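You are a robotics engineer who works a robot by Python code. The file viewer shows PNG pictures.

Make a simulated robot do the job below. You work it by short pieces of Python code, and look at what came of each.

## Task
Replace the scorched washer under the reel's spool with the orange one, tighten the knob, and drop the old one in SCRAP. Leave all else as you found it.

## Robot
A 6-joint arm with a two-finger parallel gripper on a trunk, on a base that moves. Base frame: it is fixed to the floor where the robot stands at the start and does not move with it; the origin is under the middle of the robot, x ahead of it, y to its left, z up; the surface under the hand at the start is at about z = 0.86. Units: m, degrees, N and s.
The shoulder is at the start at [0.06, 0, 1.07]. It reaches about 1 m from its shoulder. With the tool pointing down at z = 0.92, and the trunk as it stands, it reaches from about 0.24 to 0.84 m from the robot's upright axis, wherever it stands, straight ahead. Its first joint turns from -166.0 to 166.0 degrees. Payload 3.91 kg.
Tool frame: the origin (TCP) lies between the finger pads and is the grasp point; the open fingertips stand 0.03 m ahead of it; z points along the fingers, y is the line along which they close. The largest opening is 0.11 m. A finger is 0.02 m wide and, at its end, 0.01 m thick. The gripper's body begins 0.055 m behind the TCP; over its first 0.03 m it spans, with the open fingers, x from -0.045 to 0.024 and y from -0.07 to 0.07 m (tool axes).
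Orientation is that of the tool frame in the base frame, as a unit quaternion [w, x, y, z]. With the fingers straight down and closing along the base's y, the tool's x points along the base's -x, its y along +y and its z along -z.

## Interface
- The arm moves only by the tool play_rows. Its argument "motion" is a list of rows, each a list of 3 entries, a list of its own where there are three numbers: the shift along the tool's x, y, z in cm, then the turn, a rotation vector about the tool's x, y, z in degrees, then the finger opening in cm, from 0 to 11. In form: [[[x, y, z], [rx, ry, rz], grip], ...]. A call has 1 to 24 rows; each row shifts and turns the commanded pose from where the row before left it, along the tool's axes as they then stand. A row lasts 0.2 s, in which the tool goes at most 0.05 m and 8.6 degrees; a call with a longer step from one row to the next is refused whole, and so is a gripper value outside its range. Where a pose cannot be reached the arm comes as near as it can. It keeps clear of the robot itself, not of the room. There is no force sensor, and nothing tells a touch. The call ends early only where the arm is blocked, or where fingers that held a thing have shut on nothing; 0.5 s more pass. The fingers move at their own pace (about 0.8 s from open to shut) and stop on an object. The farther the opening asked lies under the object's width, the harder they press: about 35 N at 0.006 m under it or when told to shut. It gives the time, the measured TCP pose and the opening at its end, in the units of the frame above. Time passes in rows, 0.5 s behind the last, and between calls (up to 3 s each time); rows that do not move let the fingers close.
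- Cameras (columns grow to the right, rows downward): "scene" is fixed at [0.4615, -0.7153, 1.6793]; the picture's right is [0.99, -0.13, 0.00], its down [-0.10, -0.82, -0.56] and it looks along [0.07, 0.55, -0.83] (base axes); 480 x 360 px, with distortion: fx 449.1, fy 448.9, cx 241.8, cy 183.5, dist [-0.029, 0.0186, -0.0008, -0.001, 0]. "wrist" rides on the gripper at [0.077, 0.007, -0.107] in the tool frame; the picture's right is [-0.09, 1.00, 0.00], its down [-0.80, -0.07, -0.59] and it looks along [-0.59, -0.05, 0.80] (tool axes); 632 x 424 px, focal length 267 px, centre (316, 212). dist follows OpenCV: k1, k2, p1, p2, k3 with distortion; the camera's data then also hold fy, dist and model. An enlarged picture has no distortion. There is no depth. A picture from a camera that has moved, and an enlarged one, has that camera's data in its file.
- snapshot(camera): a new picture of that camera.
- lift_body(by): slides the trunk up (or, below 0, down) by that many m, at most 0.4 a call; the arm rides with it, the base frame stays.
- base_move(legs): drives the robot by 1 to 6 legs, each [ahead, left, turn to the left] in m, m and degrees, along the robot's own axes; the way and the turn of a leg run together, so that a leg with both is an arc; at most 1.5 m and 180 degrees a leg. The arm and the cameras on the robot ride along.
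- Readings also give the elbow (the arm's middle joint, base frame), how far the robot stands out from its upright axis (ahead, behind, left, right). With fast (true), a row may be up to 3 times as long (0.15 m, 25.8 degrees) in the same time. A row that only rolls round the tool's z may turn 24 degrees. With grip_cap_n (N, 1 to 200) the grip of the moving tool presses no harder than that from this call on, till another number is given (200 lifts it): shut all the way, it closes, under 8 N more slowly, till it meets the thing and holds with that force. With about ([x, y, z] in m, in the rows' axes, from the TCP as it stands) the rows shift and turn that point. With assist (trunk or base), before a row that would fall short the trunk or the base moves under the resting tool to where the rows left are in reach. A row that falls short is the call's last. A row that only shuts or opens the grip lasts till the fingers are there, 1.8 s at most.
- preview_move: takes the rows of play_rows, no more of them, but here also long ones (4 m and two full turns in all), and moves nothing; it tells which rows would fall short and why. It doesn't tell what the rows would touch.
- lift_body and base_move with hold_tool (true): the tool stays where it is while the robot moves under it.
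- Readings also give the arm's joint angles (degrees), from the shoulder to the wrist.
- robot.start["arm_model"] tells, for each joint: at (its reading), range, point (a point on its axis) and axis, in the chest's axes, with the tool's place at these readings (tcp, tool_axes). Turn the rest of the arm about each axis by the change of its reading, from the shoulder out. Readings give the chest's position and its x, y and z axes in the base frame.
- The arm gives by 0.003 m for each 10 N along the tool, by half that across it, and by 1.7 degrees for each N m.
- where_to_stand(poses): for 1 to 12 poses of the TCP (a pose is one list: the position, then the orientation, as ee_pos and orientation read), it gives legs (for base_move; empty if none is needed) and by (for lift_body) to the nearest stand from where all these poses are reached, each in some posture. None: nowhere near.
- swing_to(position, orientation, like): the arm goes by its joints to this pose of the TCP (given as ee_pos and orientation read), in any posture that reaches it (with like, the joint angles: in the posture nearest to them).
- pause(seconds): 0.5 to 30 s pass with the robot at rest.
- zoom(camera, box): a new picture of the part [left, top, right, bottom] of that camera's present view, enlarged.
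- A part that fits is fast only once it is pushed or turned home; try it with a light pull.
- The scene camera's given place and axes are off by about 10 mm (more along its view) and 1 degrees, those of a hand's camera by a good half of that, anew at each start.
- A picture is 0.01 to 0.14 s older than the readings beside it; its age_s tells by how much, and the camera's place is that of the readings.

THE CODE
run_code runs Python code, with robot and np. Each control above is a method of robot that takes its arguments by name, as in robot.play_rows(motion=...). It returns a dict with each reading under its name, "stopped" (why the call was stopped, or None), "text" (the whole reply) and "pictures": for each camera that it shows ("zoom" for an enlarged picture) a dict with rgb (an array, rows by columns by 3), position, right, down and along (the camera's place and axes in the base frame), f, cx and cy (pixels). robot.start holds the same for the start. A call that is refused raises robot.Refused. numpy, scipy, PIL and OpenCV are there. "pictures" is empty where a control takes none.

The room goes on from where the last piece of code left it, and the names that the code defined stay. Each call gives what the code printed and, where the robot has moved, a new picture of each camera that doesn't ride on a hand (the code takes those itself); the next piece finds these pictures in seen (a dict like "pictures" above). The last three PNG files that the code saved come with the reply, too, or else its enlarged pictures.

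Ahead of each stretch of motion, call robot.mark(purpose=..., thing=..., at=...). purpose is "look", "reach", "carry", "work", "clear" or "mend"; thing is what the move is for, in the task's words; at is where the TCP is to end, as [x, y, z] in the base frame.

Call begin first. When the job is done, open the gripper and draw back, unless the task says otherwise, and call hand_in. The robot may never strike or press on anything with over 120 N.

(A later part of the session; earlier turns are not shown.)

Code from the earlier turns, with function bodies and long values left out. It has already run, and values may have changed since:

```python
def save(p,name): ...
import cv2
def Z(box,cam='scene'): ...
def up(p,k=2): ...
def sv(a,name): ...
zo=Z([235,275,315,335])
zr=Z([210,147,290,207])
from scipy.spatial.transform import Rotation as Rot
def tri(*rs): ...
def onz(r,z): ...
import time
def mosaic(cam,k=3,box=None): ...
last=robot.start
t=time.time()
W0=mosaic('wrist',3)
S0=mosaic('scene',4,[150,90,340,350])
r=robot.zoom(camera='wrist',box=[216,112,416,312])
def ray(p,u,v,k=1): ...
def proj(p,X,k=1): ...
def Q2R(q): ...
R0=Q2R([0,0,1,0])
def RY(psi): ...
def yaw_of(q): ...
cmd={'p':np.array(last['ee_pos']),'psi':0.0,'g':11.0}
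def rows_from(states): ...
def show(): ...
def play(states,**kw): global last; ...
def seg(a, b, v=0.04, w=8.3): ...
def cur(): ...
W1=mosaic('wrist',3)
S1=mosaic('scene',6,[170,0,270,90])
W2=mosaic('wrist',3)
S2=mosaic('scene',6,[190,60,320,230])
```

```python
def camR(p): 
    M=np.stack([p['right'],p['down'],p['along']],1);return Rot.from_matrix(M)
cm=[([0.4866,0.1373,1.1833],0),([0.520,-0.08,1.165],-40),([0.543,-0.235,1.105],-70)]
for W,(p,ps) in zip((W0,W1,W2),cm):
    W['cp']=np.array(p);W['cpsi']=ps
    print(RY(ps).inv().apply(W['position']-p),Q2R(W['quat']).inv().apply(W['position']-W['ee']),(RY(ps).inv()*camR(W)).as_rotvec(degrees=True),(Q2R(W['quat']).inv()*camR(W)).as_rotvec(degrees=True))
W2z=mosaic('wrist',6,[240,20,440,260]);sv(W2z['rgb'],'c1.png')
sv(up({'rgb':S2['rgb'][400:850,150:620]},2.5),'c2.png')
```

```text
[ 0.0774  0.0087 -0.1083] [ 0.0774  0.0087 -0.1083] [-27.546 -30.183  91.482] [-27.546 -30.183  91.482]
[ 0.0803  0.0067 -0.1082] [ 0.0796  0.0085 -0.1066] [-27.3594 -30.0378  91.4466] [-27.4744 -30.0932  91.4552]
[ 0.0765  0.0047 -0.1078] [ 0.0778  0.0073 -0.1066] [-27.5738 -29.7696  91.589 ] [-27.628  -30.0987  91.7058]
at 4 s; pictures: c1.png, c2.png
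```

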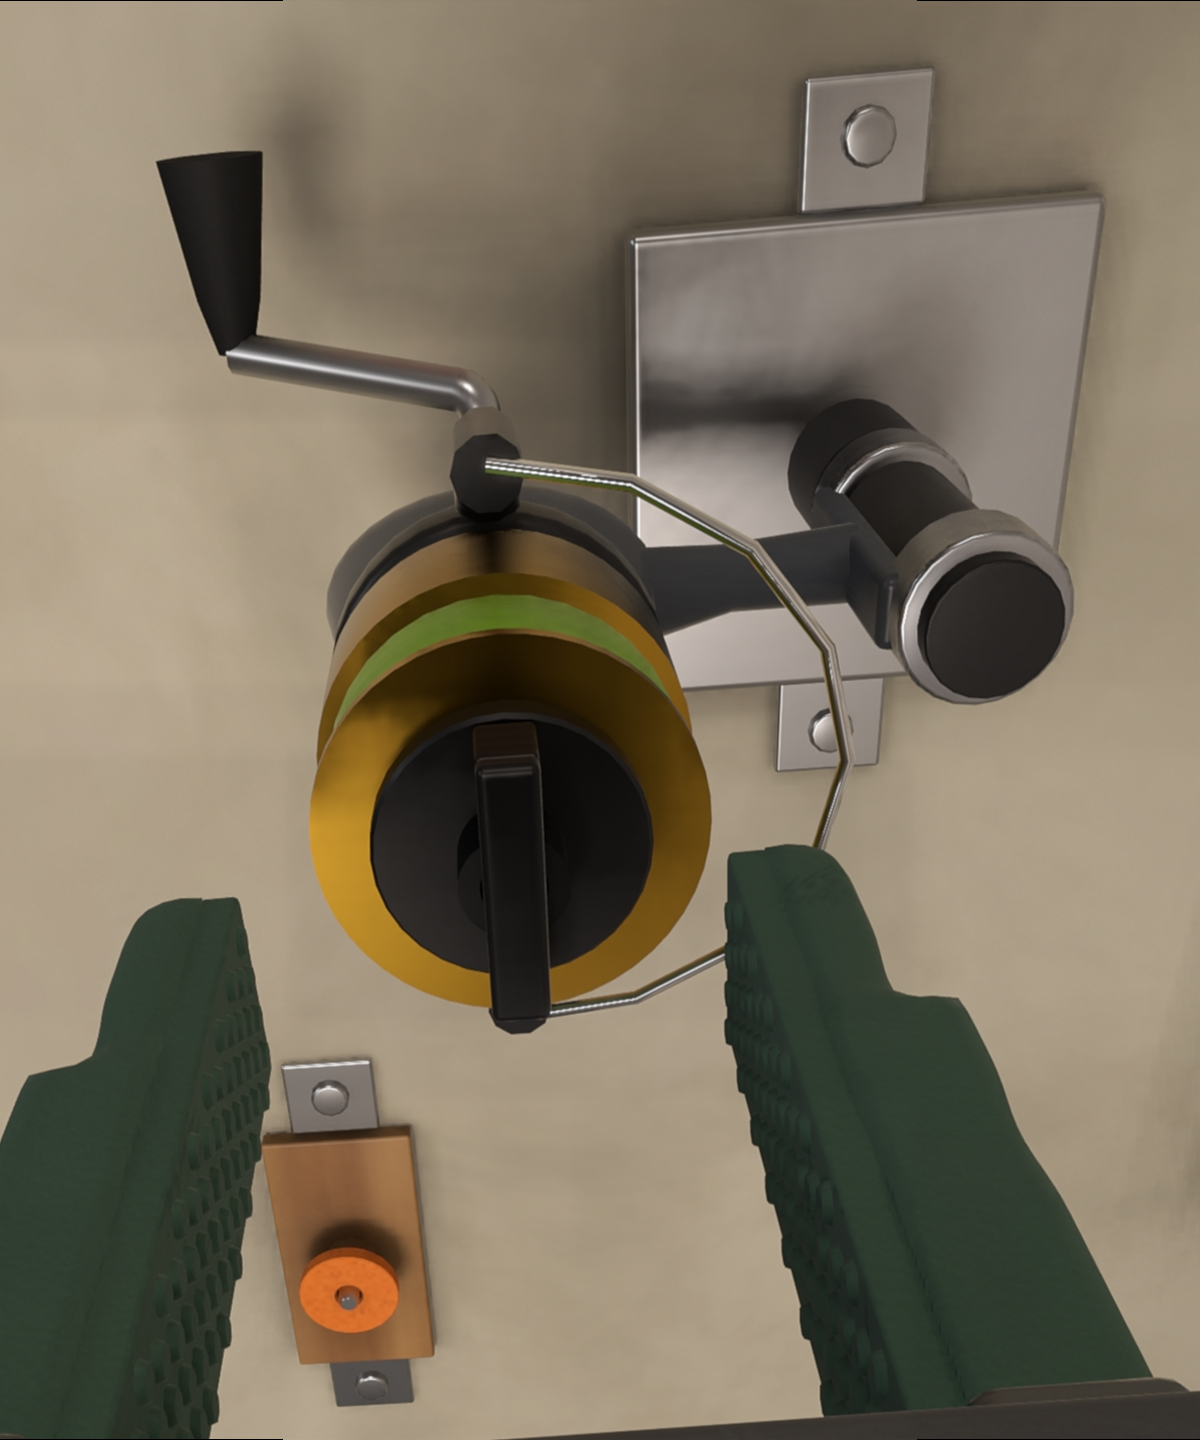

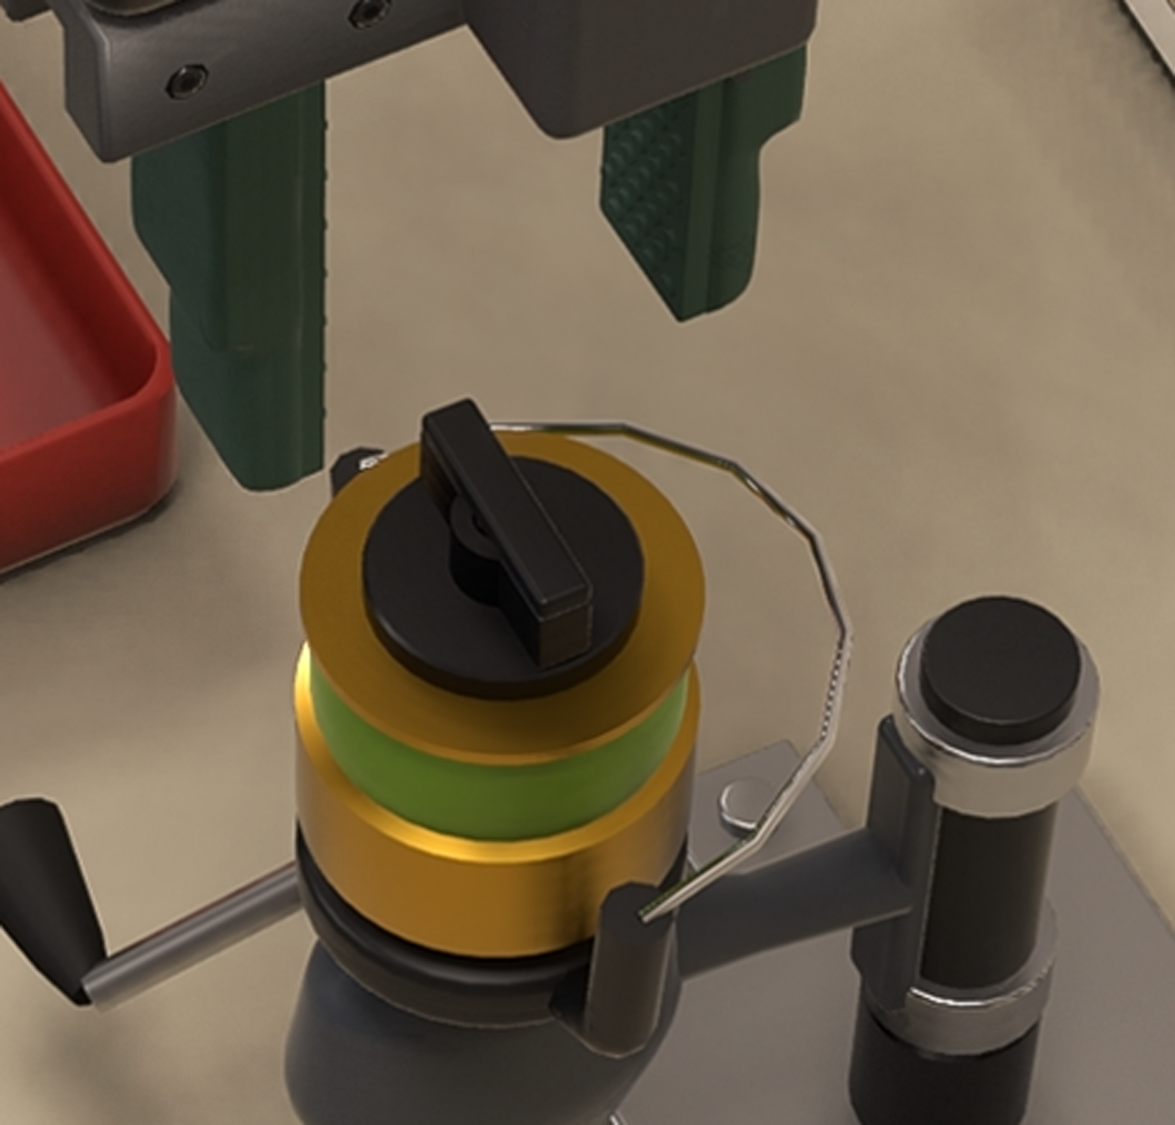

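```python
from scipy.optimize import least_squares
stops=[]
def add_stop(W,p=None,psi=None):
    stops.append(dict(cp=np.array(cmd['p'] if p is None else p),psi=cmd['psi'] if psi is None else psi,ee=W['ee'],R=Q2R(W['quat']),cpos=np.array(W['position']),cR=camR(W),w=W['width']))
    return len(stops)-1
for W,(p,ps) in zip((W0,W1,W2),cm): add_stop(W,p,ps)
stops[0]['w']=.11;stops[1]['w']=.0697;stops[2]['w']=.045
for P,i in ((W0,0),(W1,1),(W2,2),(W2z,2),(S0,0),(S1,1),(S2,2),(zo,0),(zr,0)): P['stop']=i
zo['cam']=zr['cam']='scene'
obs=[];cobs=[]
def O(P,d,k=1,off=(0,0),s=1.5):
    for n,(u,v) in d.items(): obs.append((P,n,u/k+off[0],v/k+off[1],s))
def C(P,n,pts,k=1,off=(0,0),s=1.5):
    cobs.append((P,n,np.array(pts,float)/k+off,s))
O(W0,{'F+-':(670,524),'F--':(698,603),'F++':(1262,471),'F-+':(1250,556),'post':(273,651),'sA':(464,512),'sC':(29,466),'p1':(387,459),'p2':(499,577),'t1':(464,487),'t2':(493,518),'card':(808,591),'b0':(106,546)})
O(W1,{'F+-':(774,515),'F--':(794,595),'F++':(1152,481),'F-+':(1147,566),'post':(902,678),'sA':(952,487),'p1':(872,478),'p2':(1012,535),'t1':(943,462),'t2':(979,476),'card':(1331,330)})
O(W2z,{'F+-':(237,898),'F--':(271,1050),'F++':(728,853),'F-+':(726,1012),'post':(995,628),'sA':(870,137),'sB':(830,732),'sC':(330,1099),'sD':(372,1388),'p1':(634,240),'p2':(1103,199),'t1':(807,80),'t2':(934,69),'b0':(486,465),'b2':(754,548),'b3':(829,650),'b4':(847,762),'b7':(637,997),'w1':(477,768),'w2':(540,764),'w3':(495,1020),'w4':(550,1016),'peg':(348,1301)},s=2.5)
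O(S1,{'F-+':(803,636),'F++':(697,590),'F--':(541,908)},k=2)
O(S2,{'F-+':(681,321),'F++':(601,207),'F--':(323,469),'post':(1000,662),'sA':(745,803),'t2':(790,741),'b0':(362,464),'b2':(622,428),'b3':(733,466),'b4':(814,540),'b7':(755,842),'w1':(424,414),'w2':(470,398),'w3':(541,606),'w4':(590,587)},k=2.5,off=(150,400))
O(S2,{'sB':(603,962)});O(S0,{'card':(529,99)})
O(zo,{'sC':(274,88),'sD':(589,669),'peg':(435,322)},k=2)
C(W2z,'spooltop',[(310,822),(711,815),(505,632),(480,1005),(342,722),(676,706),(360,946),(650,950)],s=3)
C(S2,'spooltop',[(300,590),(705,595),(505,759),(520,432)],k=2.5,off=(150,400))
C(W2z,'disc',[(370,845),(653,838),(490,971),(550,968)],s=2.5)
C(S2,'disc',[(363,566),(643,570),(503,682),(520,457)],k=2.5,off=(150,400))
C(W2z,'orange',[(300,1295),(398,1294),(350,1332),(348,1256)],s=2.5)
C(zo,'orange',[(348,333),(521,333),(435,247),(435,417)],k=2)
Rw0=Rot.from_rotvec([-27.55,-30.12,91.55],degrees=True);tw0=np.array([0.077,0.007,-0.107])
Rs0=camR(S0);ts0=np.array(S0['position'])
PT={};CI={'spooltop':np.array([.543,-.24,1.025,.025]),'disc':np.array([.543,-.24,1.03,.017]),'orange':np.array([.56,-.45,.89,.014])}
cal=dict(w=np.zeros(6),s=np.zeros(6),f=np.array([0.0105,0.03,0.0]))
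def toolpose(i):
    s=stops[i];d=s.get('d',np.zeros(6));return s['cp']+d[:3],Rot.from_rotvec(d[3:])*RY(s['psi'])
def fix(P,i=None):
    if P['cam']=='scene': t=ts0+cal['s'][:3];R=Rot.from_rotvec(cal['s'][3:])*Rs0
    else:
        p,Rt=toolpose(P['stop'] if i is None else i);t=p+Rt.apply(tw0+cal['w'][:3]);R=Rt*Rot.from_rotvec(cal['w'][3:])*Rw0
    M=R.as_matrix();return dict(position=t,right=M[:,0],down=M[:,1],along=M[:,2],f=P['f'],cx=P['cx'],cy=P['cy'],rgb=P['rgb'])
def fpt(n,i):
    p,R=toolpose(i);sx=1 if n[1]=='+' else -1;sy=1 if n[2]=='+' else -1
    return p+R.apply([sx*cal['f'][0],sy*(stops[i]['w']/2+cal['f'][2]),cal['f'][1]])
def rays(c,uv):
    uv=np.asarray(uv,float)
    return np.outer((uv[:,0]-c['cx'])/c['f'],c['right'])+np.outer((uv[:,1]-c['cy'])/c['f'],c['down'])+c['along']
def circres(c,uv,x):
    d=rays(c,uv);t=(x[2]-c['position'][2])/d[:,2];X=c['position']+d*t[:,None]
    return (np.hypot(X[:,0]-x[0],X[:,1]-x[1])-x[3])*c['f']/t
def BA(verbose=True):
    names=sorted({o[1] for o in obs if o[1][0]!='F'})
    for n in names:
        if n not in PT: PT[n]=tri(*[ray(fix(o[0]),o[2],o[3]) for o in obs if o[1]==n])[0]
    cn=sorted({c[1] for c in cobs})
    def unpack(x):
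        cal['w']=x[:6];cal['s']=x[6:12];cal['f']=x[12:15];cal['o']=x[15:18];j=18
        for s in stops: s['d']=x[j:j+6];j+=6
        for n in names: PT[n]=x[j:j+3];j+=3
        for n in cn: CI[n]=x[j:j+4];j+=4
    x0=np.concatenate([cal['w'],cal['s'],cal['f'],cal.get('o',np.zeros(3))]+[s.get('d',np.zeros(6)) for s in stops]+[PT[n] for n in names]+[CI[n] for n in cn])
    def res(x,rep=False):
        unpack(x);r=[cal['w'][:3]/.005,cal['w'][3:]/.01,cal['s'][:3]/.012,cal['s'][3:]/.018,(cal['f']-[.0105,.03,0])/[.001,.0005,.0005],cal['o']/.002]
        for i,s in enumerate(stops):
            p,R=toolpose(i)
            r+=[(s['d'][:3]-cal['o'])/.001,s['d'][3:]/.004,(p-s['ee'])/.0007,(R*s['R'].inv()).as_rotvec()/.002,(p+R.apply(tw0)-s['cpos'])/.001,(R*Rw0*s['cR'].inv()).as_rotvec()/.002]
        cache={}
        def F(P):
            if id(P) not in cache: cache[id(P)]=fix(P)
            return cache[id(P)]
        for P,n,u,v,s in obs:
            X=fpt(n,P['stop']) if n[0]=='F' else PT[n]
            e=(proj(F(P),X)-[u,v])/s;r.append(e)
            if rep and abs(e).max()>1.8: print('res',P['cam'],P['stop'],n,e*s)
        for P,n,uv,s in cobs:
            e=circres(F(P),uv,CI[n])/s;r.append(e)
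            if rep and abs(e).max()>1.8: print('cres',P['cam'],P['stop'],n,(e*s).round(1))
        return np.concatenate(r)
    so=least_squares(res,x0,loss='soft_l1',f_scale=1.5,x_scale=0.001);res(so.x,True)
    if verbose:
        print('cost',so.cost,len(so.fun),len(x0));print(cal)
        for i,s in enumerate(stops): print(i,s['d'][:3]*1000,np.degrees(s['d'][3:]))
        for n in names: print(n,PT[n])
        for n in cn: print(n,CI[n])
BA()
```

```text
res wrist 2 F-- [-1.8178  8.7088]
res wrist 2 F-+ [2.138  8.3111]
cost 29.540816678558052 240 108
{'w': array([-0.001 , -0.0028,  0.0001, -0.0012,  0.0095,  0.0091]), 's': array([-0.0006,  0.0051,  0.0066, -0.0019, -0.0143, -0.0091]), 'f': array([0.0091, 0.03  , 0.0006]), 'o': array([-0.0012, -0.0003,  0.0008])}
0 [-0.3335  0.2139  0.5559] [-0.0501 -0.0086  0.0119]
1 [-1.7839 -0.3463  1.191 ] [0.0153 0.1377 0.0535]
2 [-1.6764 -0.8887  0.7471] [ 0.2447 -0.1054  0.1341]
b0 [ 0.534  -0.2053  1.0131]
b2 [ 0.5671 -0.2057  1.0157]
b3 [ 0.5799 -0.2145  1.0174]
b4 [ 0.5876 -0.2273  1.0176]
b7 [ 0.5735 -0.2686  1.0143]
card [0.6742 0.0263 0.8624]
p1 [ 0.5618 -0.19    0.8682]
p2 [ 0.6445 -0.1619  0.8655]
peg [ 0.563  -0.4453  0.886 ]
post [ 0.6169 -0.2169  0.9719]
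sA [ 0.5985 -0.1637  0.8657]
sB [ 0.6349 -0.2711  0.866 ]
sC [ 0.5466 -0.3967  0.8651]
sD [ 0.5798 -0.4949  0.8653]
t1 [ 0.5848 -0.1584  0.8627]
t2 [ 0.6067 -0.151   0.8614]
w1 [ 0.5382 -0.227   1.0505]
w2 [ 0.5445 -0.225   1.0502]
w3 [ 0.5482 -0.2565  1.0505]
w4 [ 0.5544 -0.2545  1.0504]
disc [ 0.5463 -0.2409  1.0372  0.0168]
orange [ 0.5631 -0.4457  0.8829  0.0134]
spooltop [ 0.5464 -0.241   1.0323  0.0243]
at 4 s; pictures: none, as the robot has not moved
```

```python
robot.mark(purpose='reach',thing='knob',at=[0.5464,-0.2409,1.069])
play(seg(cur(),([0.5480,-0.2401,1.0683],-71.3,2.6),v=0.013))
def look(wb=[250,110,390,260],sb=[205,120,295,210]):
    W=mosaic('wrist',6,wb);S=mosaic('scene',6,sb);i=add_stop(W);W['stop']=S['stop']=i
    stops[i]['d']=stops[i-1]['d'].copy()
    return W,S
def gam(a,g=.65): return (255*(a/255.)**g).astype(np.uint8)
def view(W,S,g=.7): sv(gam(up(W,1.25),g),'c1.png');sv(gam(up(S,2),g),'c2.png')
W3,S3=look();view(W3,S3)
```

```text
t 5.2 pos [0.5472, -0.2398, 1.0681] err mm [-0.8  0.3 -0.2] ypr [-71.45   0.35   0.11] cmd psi -71.3 w 0.0257 j [19.3, 36.8, 0.0, 73.2, -0.1, 70.2, 52.1] stop None
at 5 s; pictures: scene, c1.png, c2.png
```

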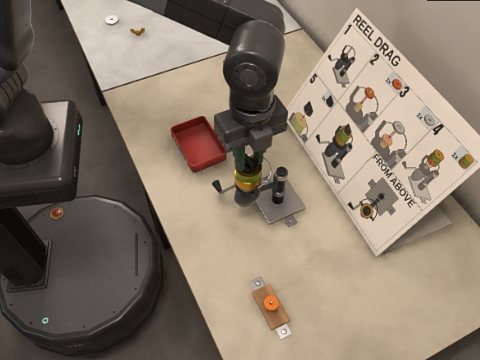

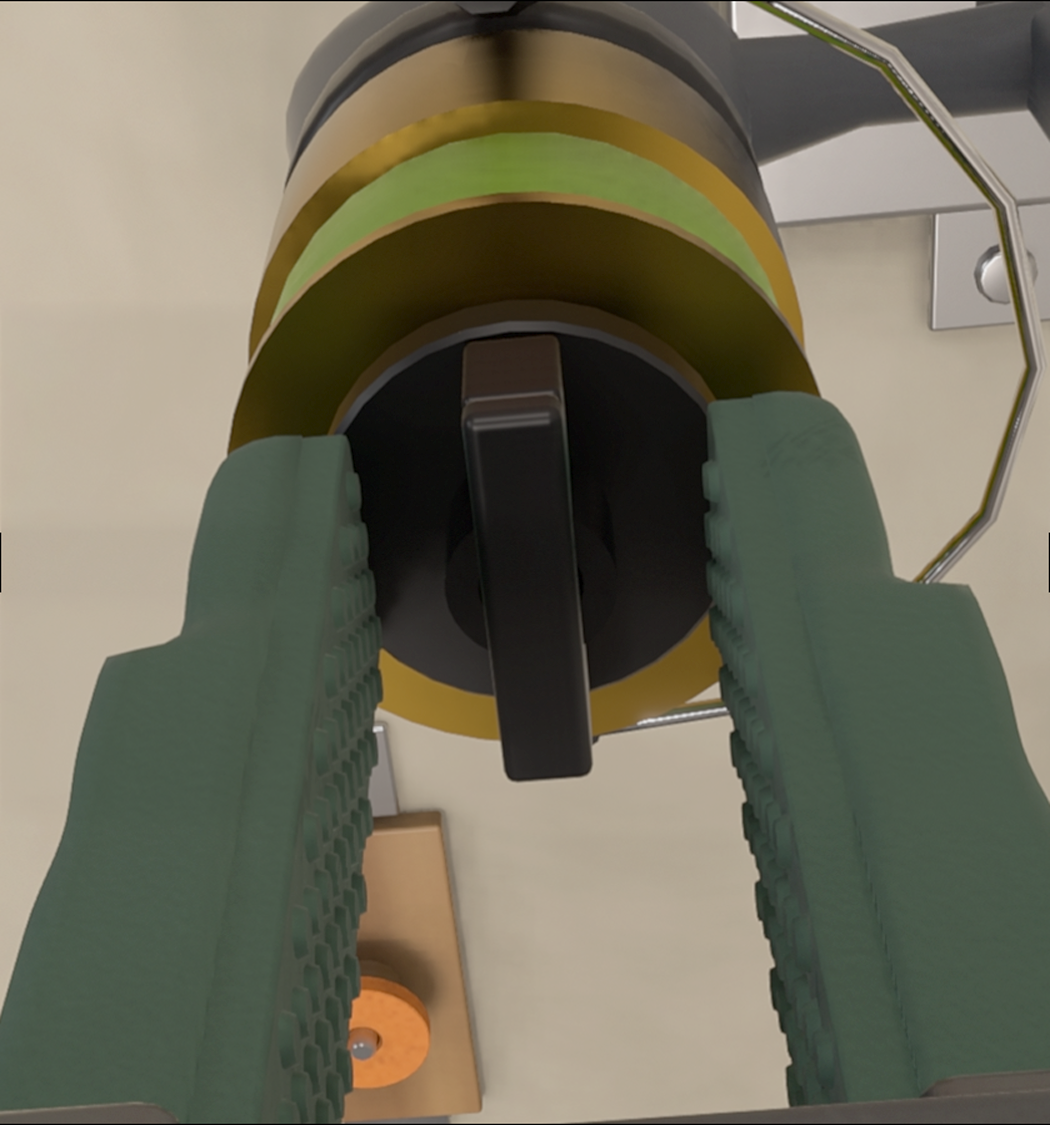

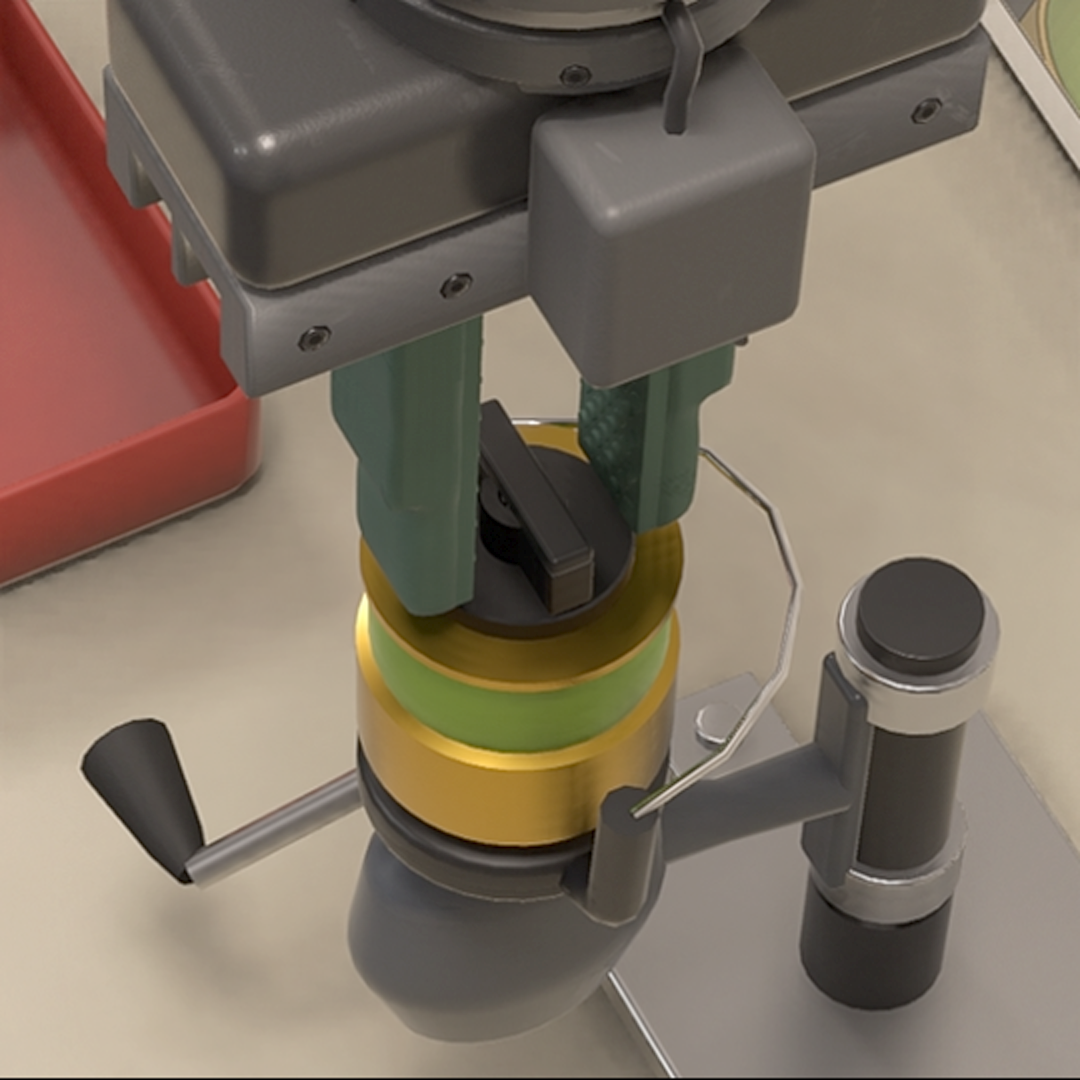

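```python
obs[:]=[o for o in obs if not(o[0] is W2z and o[1] in('F--','F-+'))]
stops[3]['w']=.0259
O(W3,{'F+-':(345,435),'F++':(709,402),'sB':(1005,274),'b2':(890,61),'b3':(1008,203),'b4':(1034,364),'b5':(990,517),'w1':(464,416),'w2':(563,410),'w3':(507,781),'w4':(592,775),'peg':(362,1049)},k=1.25,s=2.5)
O(S2,{'b5':(848,632)},k=2.5,off=(150,400))
O(S3,{'F--':(473,600),'F-+':(636,533),'F++':(579,441)},k=2)
C(W3,'spooltop',[(520,201),(231,440),(818,390),(490,740),(385,711),(680,706),(300,296),(720,265)],k=1.25,s=2.5)
C(W3,'disc',[(525,325),(490,697),(600,690),(385,652),(705,620),(345,420),(700,396)],k=1.25,s=3.5)
C(W3,'orange',[(430,1035),(365,1088),(365,988)],k=1.25,s=2.5)
BA()
p,R=toolpose(3);print(p,R.inv().apply(CI['disc'][:3]-p),R.inv().apply(CI['spooltop'][:3]-p))
```

```text
cost 30.505043603089575 304 117
{'w': array([-0.0007, -0.003 , -0.0001, -0.0024,  0.0092,  0.0082]), 's': array([-0.0006,  0.0034,  0.0066, -0.0006, -0.015 , -0.0083]), 'f': array([0.0093, 0.03  , 0.0007]), 'o': array([-0.001 , -0.0001,  0.0006])}
0 [-0.2515  0.374   0.4895] [-0.0427 -0.0149  0.0174]
1 [-1.8027 -0.1459  1.1169] [0.022  0.1345 0.0569]
2 [-1.4023 -0.8032  0.4568] [ 0.2725 -0.0866  0.1361]
3 [-0.9091  0.2349  0.5156] [-0.0319  0.2419 -0.082 ]
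b0 [ 0.5343 -0.205   1.0126]
b2 [ 0.5675 -0.2055  1.0153]
b3 [ 0.5804 -0.214   1.0166]
b4 [ 0.588  -0.2268  1.0167]
b5 [ 0.5896 -0.2414  1.0169]
b7 [ 0.5739 -0.2685  1.0137]
card [0.6745 0.027  0.8622]
p1 [ 0.5622 -0.1896  0.8677]
p2 [ 0.645  -0.1613  0.8651]
peg [ 0.5636 -0.4454  0.8851]
post [ 0.6173 -0.2166  0.9714]
sA [ 0.5989 -0.1633  0.8651]
sB [ 0.6354 -0.2706  0.8651]
sC [ 0.5471 -0.3967  0.8641]
sD [ 0.5805 -0.495   0.8644]
t1 [ 0.5852 -0.1579  0.8622]
t2 [ 0.6071 -0.1505  0.8608]
w1 [ 0.5384 -0.2267  1.0498]
w2 [ 0.5449 -0.2248  1.0496]
w3 [ 0.5485 -0.2564  1.0499]
w4 [ 0.5547 -0.2543  1.0498]
disc [ 0.5466 -0.2408  1.0368  0.0168]
orange [ 0.5637 -0.4458  0.8819  0.0135]
spooltop [ 0.5467 -0.2409  1.0319  0.0244]
[ 0.5471 -0.2399  1.0688] [-0.0008 -0.0006  0.0321] [-0.0009 -0.0006  0.0369]
at 5 s; pictures: none, as the robot has not moved
```

```python
pk=cmd['p']+RY(cmd['psi']).apply([-0.0008,-0.0006,0.0003])
robot.mark(purpose='work',thing='knob',at=list(pk))
def roll(p,a,b,g,w=22):
    n=int(np.ceil(abs(b-a)/w))+1
    st=np.ones(n);st[0]=st[-1]=.5;s=np.cumsum(st)/st.sum()
    return [(np.array(p),a+(b-a)*x,g) for x in s]
play([(pk,-71.3,2.0),(pk,-71.3,0)]+[(pk,-71.3+a,0) for a in (5,13,25)]+[(pk,-71.3+a,0) for a in (43,63,83,103,123,143,163,183,200,210)])
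W4,S4=look();view(W4,S4)
```

```text
t 8.7 pos [0.5469, -0.2406, 1.0713] err mm [-0.7882  0.4501  3.3   ] ypr [138.67  -0.21  -0.08] cmd psi 138.7 w 0.0119 j [19.4, 36.6, 0.0, 73.4, -0.1, 69.7, -158.0] stop None
at 9 s; pictures: scene, c1.png, c2.png
```

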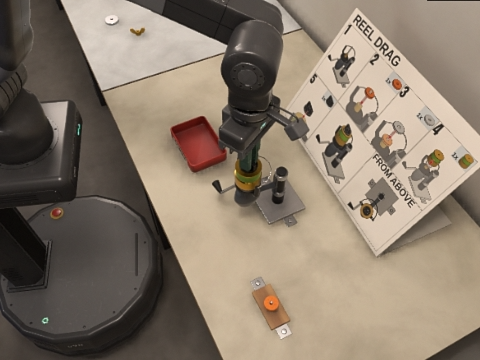

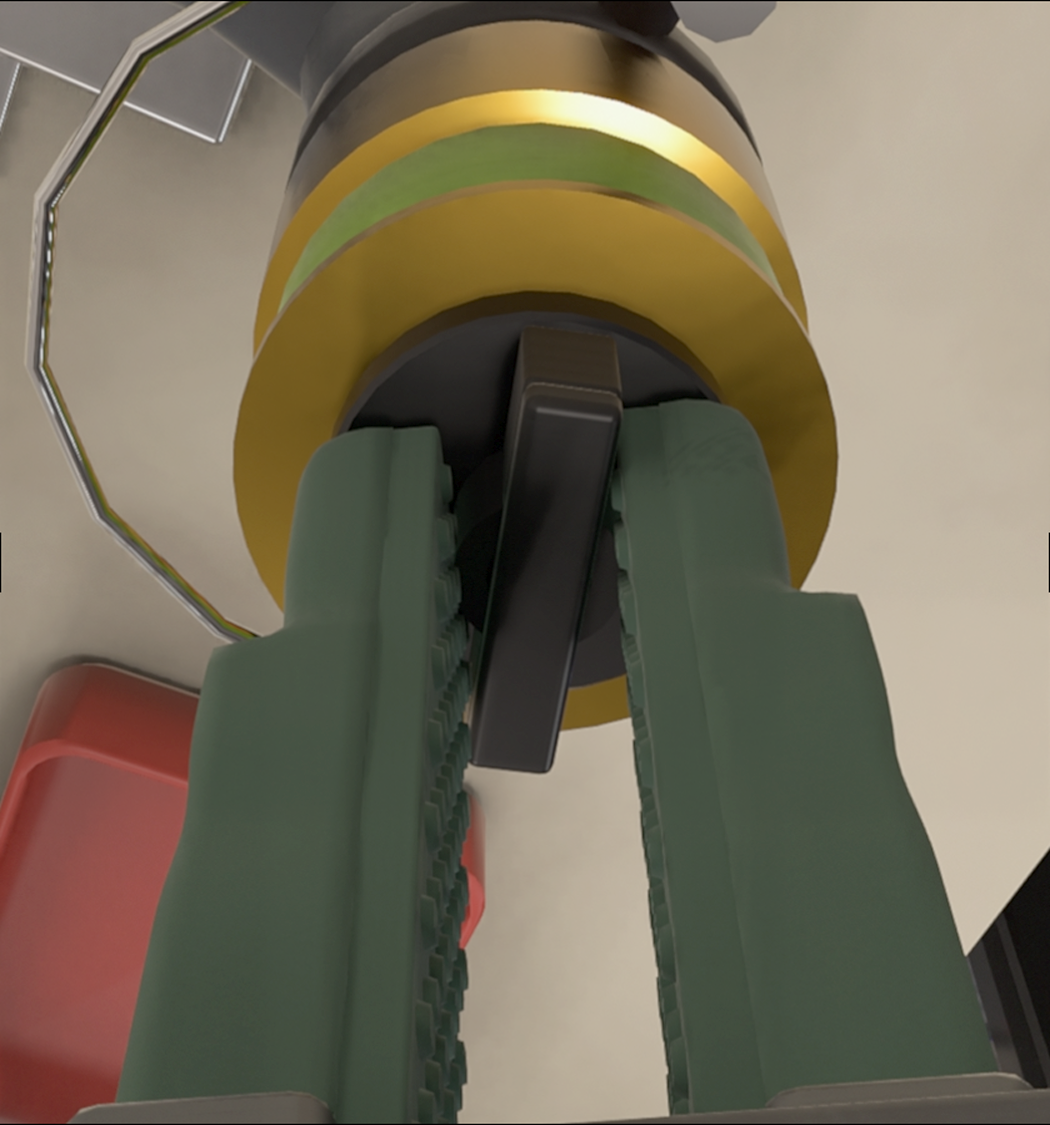

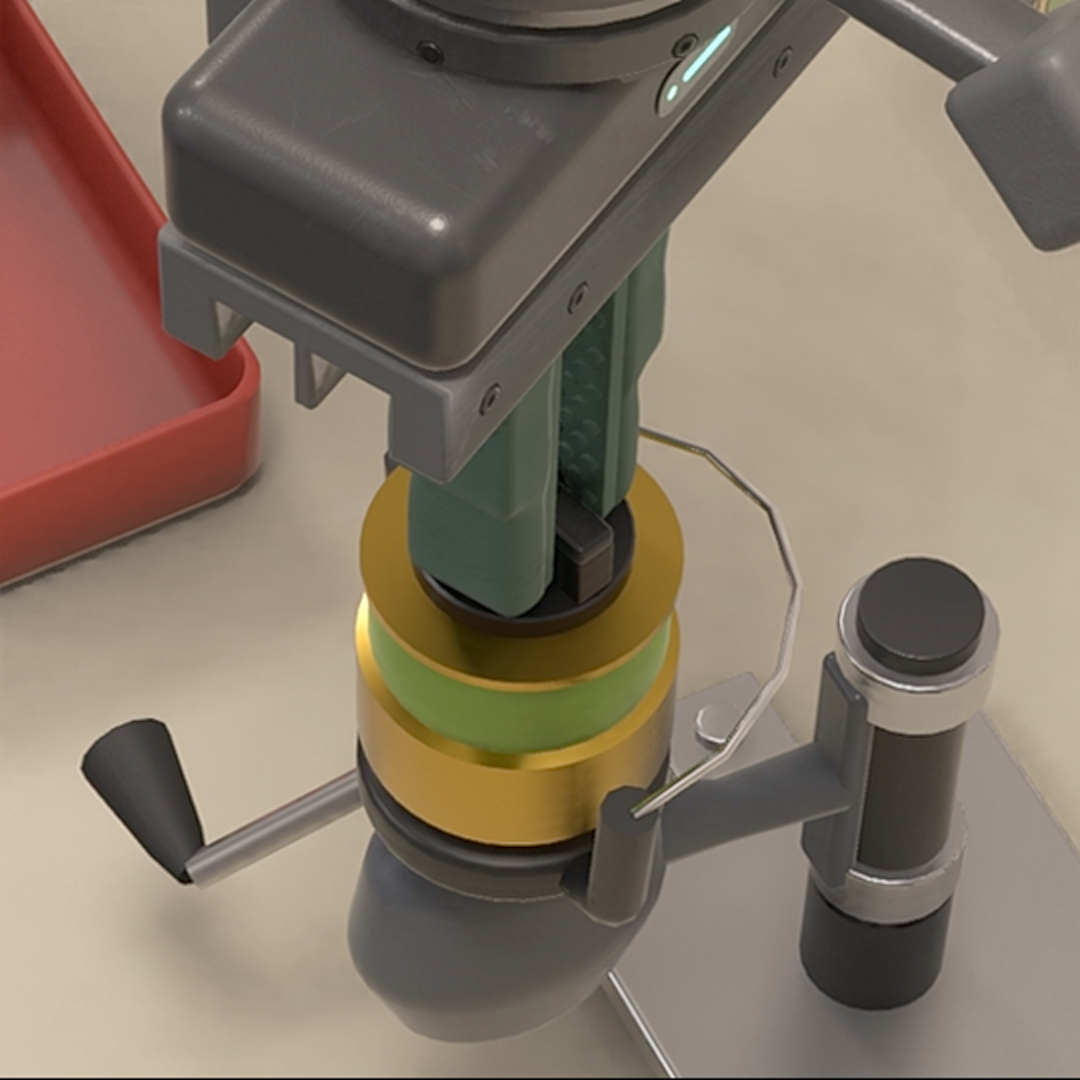

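```python
stops[4]['w']=.0122
O(W4,{'F+-':(438,427),'b6':(138,52),'b5':(45,203),'b4':(37,364),'b3':(100,514),'b2':(229,633)},k=1.25,s=3)
O(S2,{'b6':(828,742)},k=2.5,off=(150,400))
C(W4,'spooltop',[(535,190),(233,465),(838,455),(575,729),(283,608),(805,575),(300,283),(760,280)],k=1.25,s=2.5)
BA(False)
for i in (3,4):
    p,R=toolpose(i);print(p,stops[i]['d'],R.inv().apply(CI['spooltop'][:3]-p))
print(cal,CI)
a=np.hstack([gam(cv2.resize(S['rgb'][230:350,170:350],None,fx=4,fy=4,interpolation=cv2.INTER_CUBIC),.6) for S in (S3,S4)]);sv(a,'c1.png')
for S in (S3,S4): print(S['rgb'][308:324,255:270,0].mean(1).round())
print(last['text'])
```

```text
res wrist 2 b4 [-0.5508 -4.942 ]
res scene 2 b2 [ -2.8288 -12.8069]
res scene 2 b3 [ -2.9526 -12.9801]
res scene 2 b4 [ -8.9441 -23.0104]
res wrist 3 b5 [ 6.1803 -0.7951]
res scene 2 b5 [ -7.0788 -22.5969]
res scene 3 F++ [0.2809 2.8472]
res wrist 4 b5 [57.1618 -5.3657]
res wrist 4 b4 [ -0.5111 -15.8802]
res wrist 4 b3 [-57.7341 -41.1422]
res wrist 4 b2 [-110.7091  -23.9021]
cres scene 2 spooltop [  3.   -3.8 -18.2  14.5]
cres wrist 4 spooltop [ 1.5  0.6  0.7 -1.8 -2.9 -2.7  6.9 -0.4]
[ 0.5466 -0.239   1.069 ] [-0.0014  0.0011  0.0007 -0.0002  0.0044 -0.0013] [-0.0028 -0.0006  0.0407]
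[ 0.5483 -0.2433  1.0695] [ 0.0006 -0.0022  0.0015 -0.0026 -0.003  -0.0025] [-0.0023 -0.0001  0.0412]
{'w': array([-0.001 , -0.0029, -0.0002, -0.0021,  0.0114,  0.0089]), 's': array([ 0.0023,  0.0027, -0.0016,  0.0078, -0.012 , -0.0062]), 'f': array([0.0093, 0.03  , 0.0007]), 'o': array([-0.001 , -0.    ,  0.0009])} {'spooltop': array([ 0.5467, -0.2418,  1.0283,  0.0249]), 'disc': array([ 0.546 , -0.2397,  1.0373,  0.0167]), 'orange': array([ 0.5626, -0.4424,  0.8839,  0.0134])}
[25. 25. 24. 24. 22. 20. 21. 21. 21. 21. 20. 24. 41. 52. 52. 53.]
[10. 18. 23. 19. 16. 17. 17. 17. 17. 16. 19. 28. 33. 34. 36. 38.]
t: 8.7
ee_pos: [0.5469, -0.2406, 1.0713]
orientation: [0.0, 0.936, -0.353, 0.002]
width: 0.0119
joint angles: [19.4, 36.6, 0.0, 73.4, -0.1, 69.7, -158.0]
elbow: [0.2656, -0.0705, 1.4457]
joints allow a turn about the tool's z of: [330.0, -10.0]
trunk travel left (down, up): [-0.485, 0.055]
robot x, y, heading: [-0.0028, -0.004, -0.1]
stands out: [0.625, 0.28, 0.28, 0.323]
chest position: [0.0005, -0.0009, 1.0695]
chest axes: [[1.0, 0.0, -0.0009], [0.0, 1.0, 0.0008], [0.0009, -0.0008, 1.0]]
at 9 s; pictures: c1.png
```

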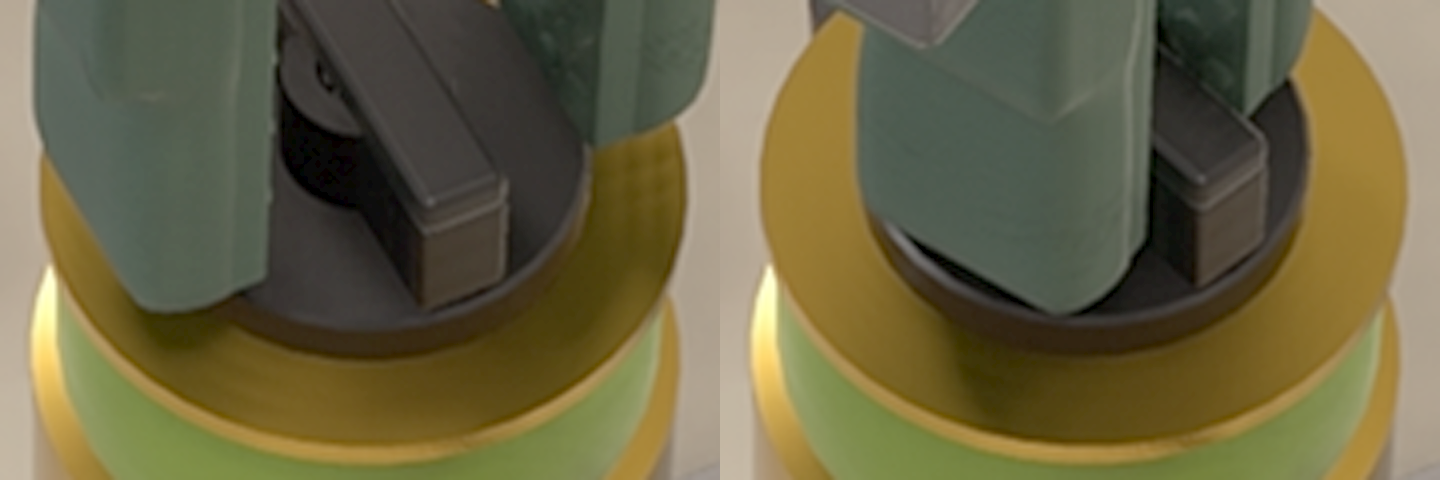

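```python
obs[:]=[o for o in obs if not(o[0] is W4 and o[1][0]=='b')]
O(W4,{'b7':(138,52),'b6':(45,203),'b5':(37,364),'b4':(100,514),'b3':(229,633)},k=1.25,s=3)
BA(False)
for i in (3,4):
    p,R=toolpose(i);print(p,stops[i]['d'],R.inv().apply(CI['spooltop'][:3]-p))
print(cal,CI)
dz=lambda z:np.array([0,0,z])
pk=pk+dz(0.0010)
st=[(pk,138.7,4.2)]*2+roll(pk,138.7,-55.3,4.2,23)+[(pk,-55.3,3.0),(pk,-55.3,0),(pk+dz(.002),-50,0)]+roll(pk+dz(.002),-50,144.7,0,22)
play(st)
W5,S5=look();view(W5,S5)
```

```text
res scene 2 b3 [ -2.5885 -12.3251]
res scene 2 b4 [-2.7465 -7.3295]
res wrist 3 b5 [ 6.1978 -0.5255]
res scene 2 b5 [-18.1436 -48.6196]
res scene 3 F++ [0.2428 3.0433]
res scene 2 b6 [-16.9546  -2.2102]
res wrist 4 b7 [282.3363  -0.8088]
res wrist 4 b6 [ -0.6546 -24.449 ]
res wrist 4 b5 [46.2954 -5.1684]
res wrist 4 b4 [ -49.2941 -140.2967]
res wrist 4 b3 [-165.7411  -99.3277]
cres wrist 2 spooltop [-2.5 -0.7  3.4 -6.3 -0.4  4.5 -5.3 -5.3]
cres scene 2 spooltop [  9.1  -2.2 -40.1  31.9]
cres wrist 4 spooltop [ 1.  -0.2  1.9 -1.7 -3.4 -1.6  5.9  0.3]
[ 0.5462 -0.2388  1.0691] [-0.0018  0.0013  0.0008 -0.0003  0.0048 -0.0014] [-0.0052 -0.0007  0.0455]
[ 0.5501 -0.2472  1.0695] [ 0.0024 -0.0061  0.0015 -0.0029 -0.0034 -0.0027] [-0.0047 -0.0004  0.0459]
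{'w': array([-0.0014, -0.0028, -0.0004, -0.0008,  0.0145,  0.0089]), 's': array([ 0.0045,  0.002 , -0.0056,  0.0119, -0.0088, -0.0058]), 'f': array([0.0093, 0.03  , 0.0007]), 'o': array([-0.001 , -0.0001,  0.0009])} {'spooltop': array([ 0.547 , -0.2439,  1.0236,  0.0257]), 'disc': array([ 0.5456, -0.2395,  1.0374,  0.0167]), 'orange': array([ 0.5618, -0.441 ,  0.8843,  0.0133])}
t 14.7 pos [0.5466, -0.2403, 1.0717] err mm [-1.0882  0.7501  0.7   ] ypr [134.2    0.32   0.13] cmd psi 133.9 w 0.0116 j [19.4, 36.7, 0.0, 73.0, 0.1, 70.5, -153.6] stop None
t 15.2 pos [0.5465, -0.2404, 1.0718] err mm [-1.1882  0.6501  0.8   ] ypr [144.62   0.18   0.18] cmd psi 144.7 w 0.0116 j [19.5, 36.7, 0.0, 73.1, 0.1, 70.5, -164.1] stop None
at 15 s; pictures: scene, c1.png, c2.png
```

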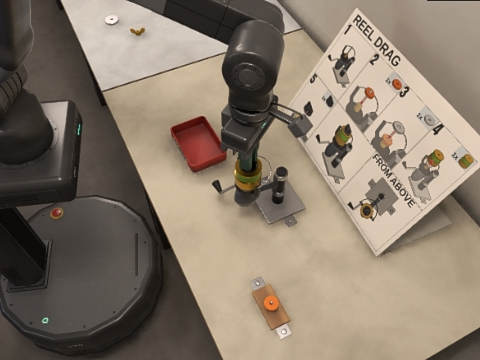

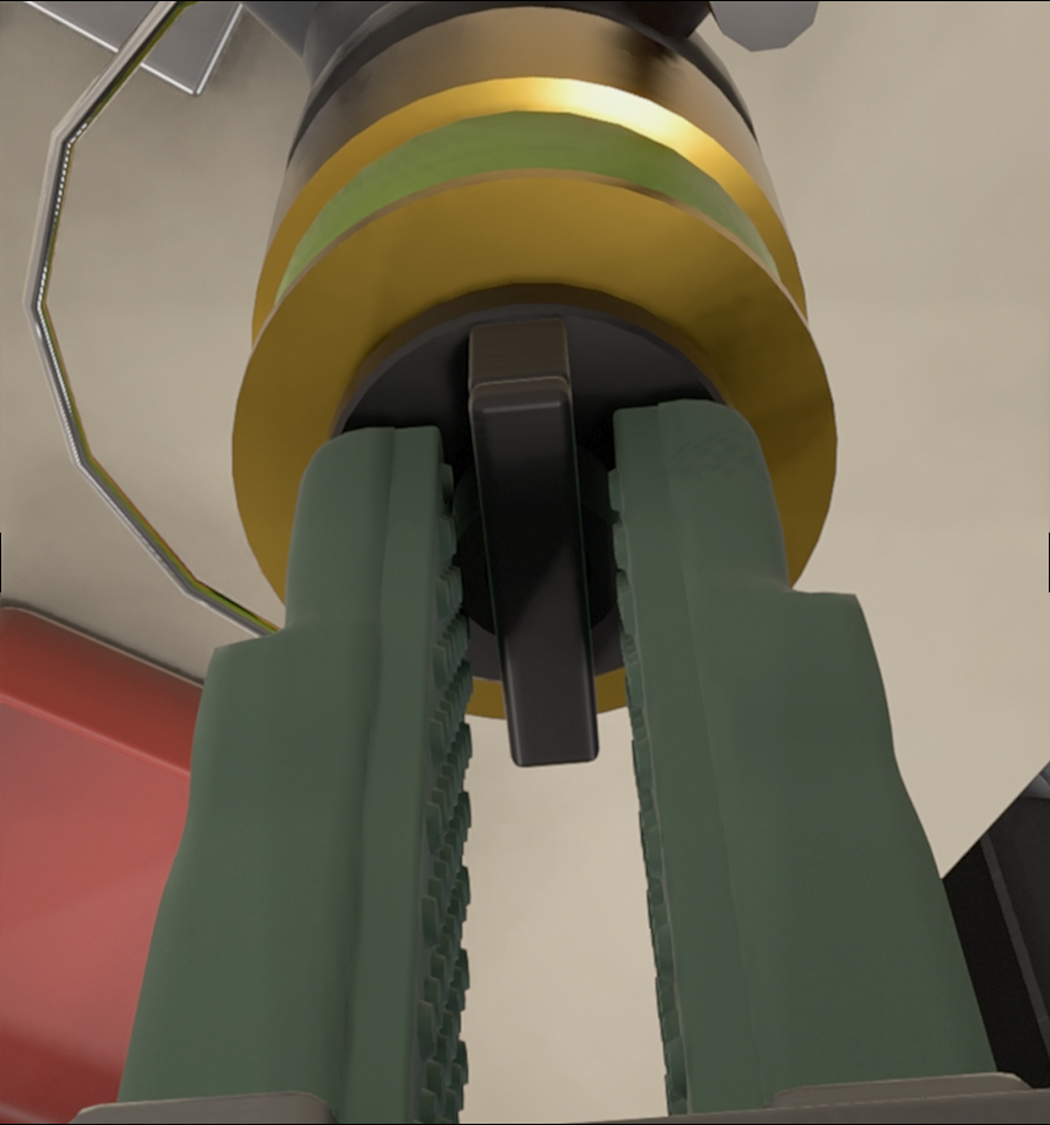

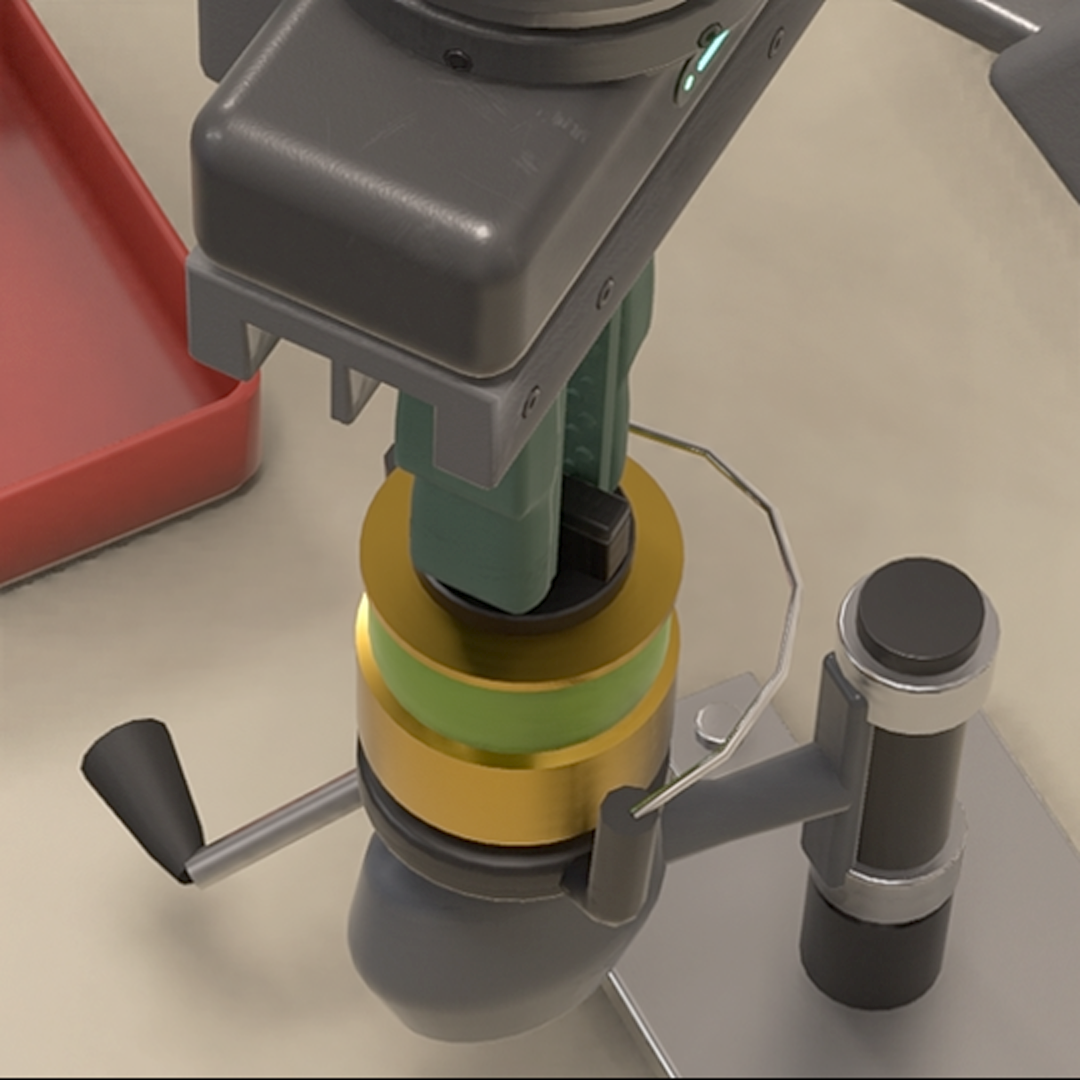

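```python
obs[:]=[o for o in obs if not(o[0] is W4 and o[1][0]=='b') and o[1]!='b6']
O(W4,{'b5':(138,52),'b4':(45,203),'b3':(37,364),'b2':(100,514)},k=1.25,s=3)
BA(False)
for i in (3,4):
    p,R=toolpose(i);print(p,stops[i]['d'],R.inv().apply(CI['spooltop'][:3]-p))
print(cal,CI)
pk=pk+dz(0.0002)
st=[(cmd['p'],144.7,4.2),(pk,139,4.2)]+roll(pk,139,-35.3,4.2,23)+[(pk,-35.3,0),(pk+dz(.0025),-30,0)]+roll(pk+dz(.0025),-30,144.7,0,22)
print(len(st));play(st)
W6,S6=look();view(W6,S6)
for S in (S3,S4,S5,S6): print(S['rgb'][304:324,255:270,0].mean(1).round())
```

```text
cres wrist 4 spooltop [-1.1 -0.2  1.4  1.4 -2.  -0.7  4.5 -1.6]
[ 0.5471 -0.2396  1.0689] [-0.0009  0.0005  0.0006 -0.0005  0.0042 -0.0013] [-0.0008 -0.0006  0.0368]
[ 0.5467 -0.2408  1.0699] [-0.001   0.0002  0.0019 -0.0018 -0.0028 -0.0009] [-0.0003 -0.0001  0.0378]
{'w': array([-0.0008, -0.003 ,  0.    , -0.0021,  0.0094,  0.0082]), 's': array([-0.0001,  0.0038,  0.0059, -0.0001, -0.0145, -0.0081]), 'f': array([0.0093, 0.03  , 0.0007]), 'o': array([-0.001 ,  0.0002,  0.0008])} {'spooltop': array([ 0.5467, -0.2406,  1.0321,  0.0243]), 'disc': array([ 0.5466, -0.2406,  1.0369,  0.0168]), 'orange': array([ 0.5637, -0.4453,  0.8822,  0.0135])}
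22
t 21.3 pos [0.5479, -0.2416, 1.0707] err mm [ 0.2118 -0.5499 -1.    ] ypr [144.47  -0.14   0.07] cmd psi 144.7 w 0.0116 j [19.5, 36.5, 0.0, 73.2, 0.0, 70.1, -164.0] stop None
[23. 23. 25. 25. 25. 25. 24. 24. 22. 20. 21. 21. 21. 21. 20. 24. 41. 52.
 52. 53.]
[28. 23. 19. 12. 10. 18. 23. 19. 16. 17. 17. 17. 17. 16. 19. 28. 33. 34.
 36. 38.]
[28. 24. 14. 11. 22. 25. 20. 17. 18. 18. 17. 17. 16. 17. 22. 24. 25. 26.
 28. 30.]
[37. 27. 16. 17. 20. 18. 17. 18. 18. 18. 17. 17. 17. 18. 20. 21. 23. 25.
 27. 28.]
at 21 s; pictures: scene, c1.png, c2.png
```

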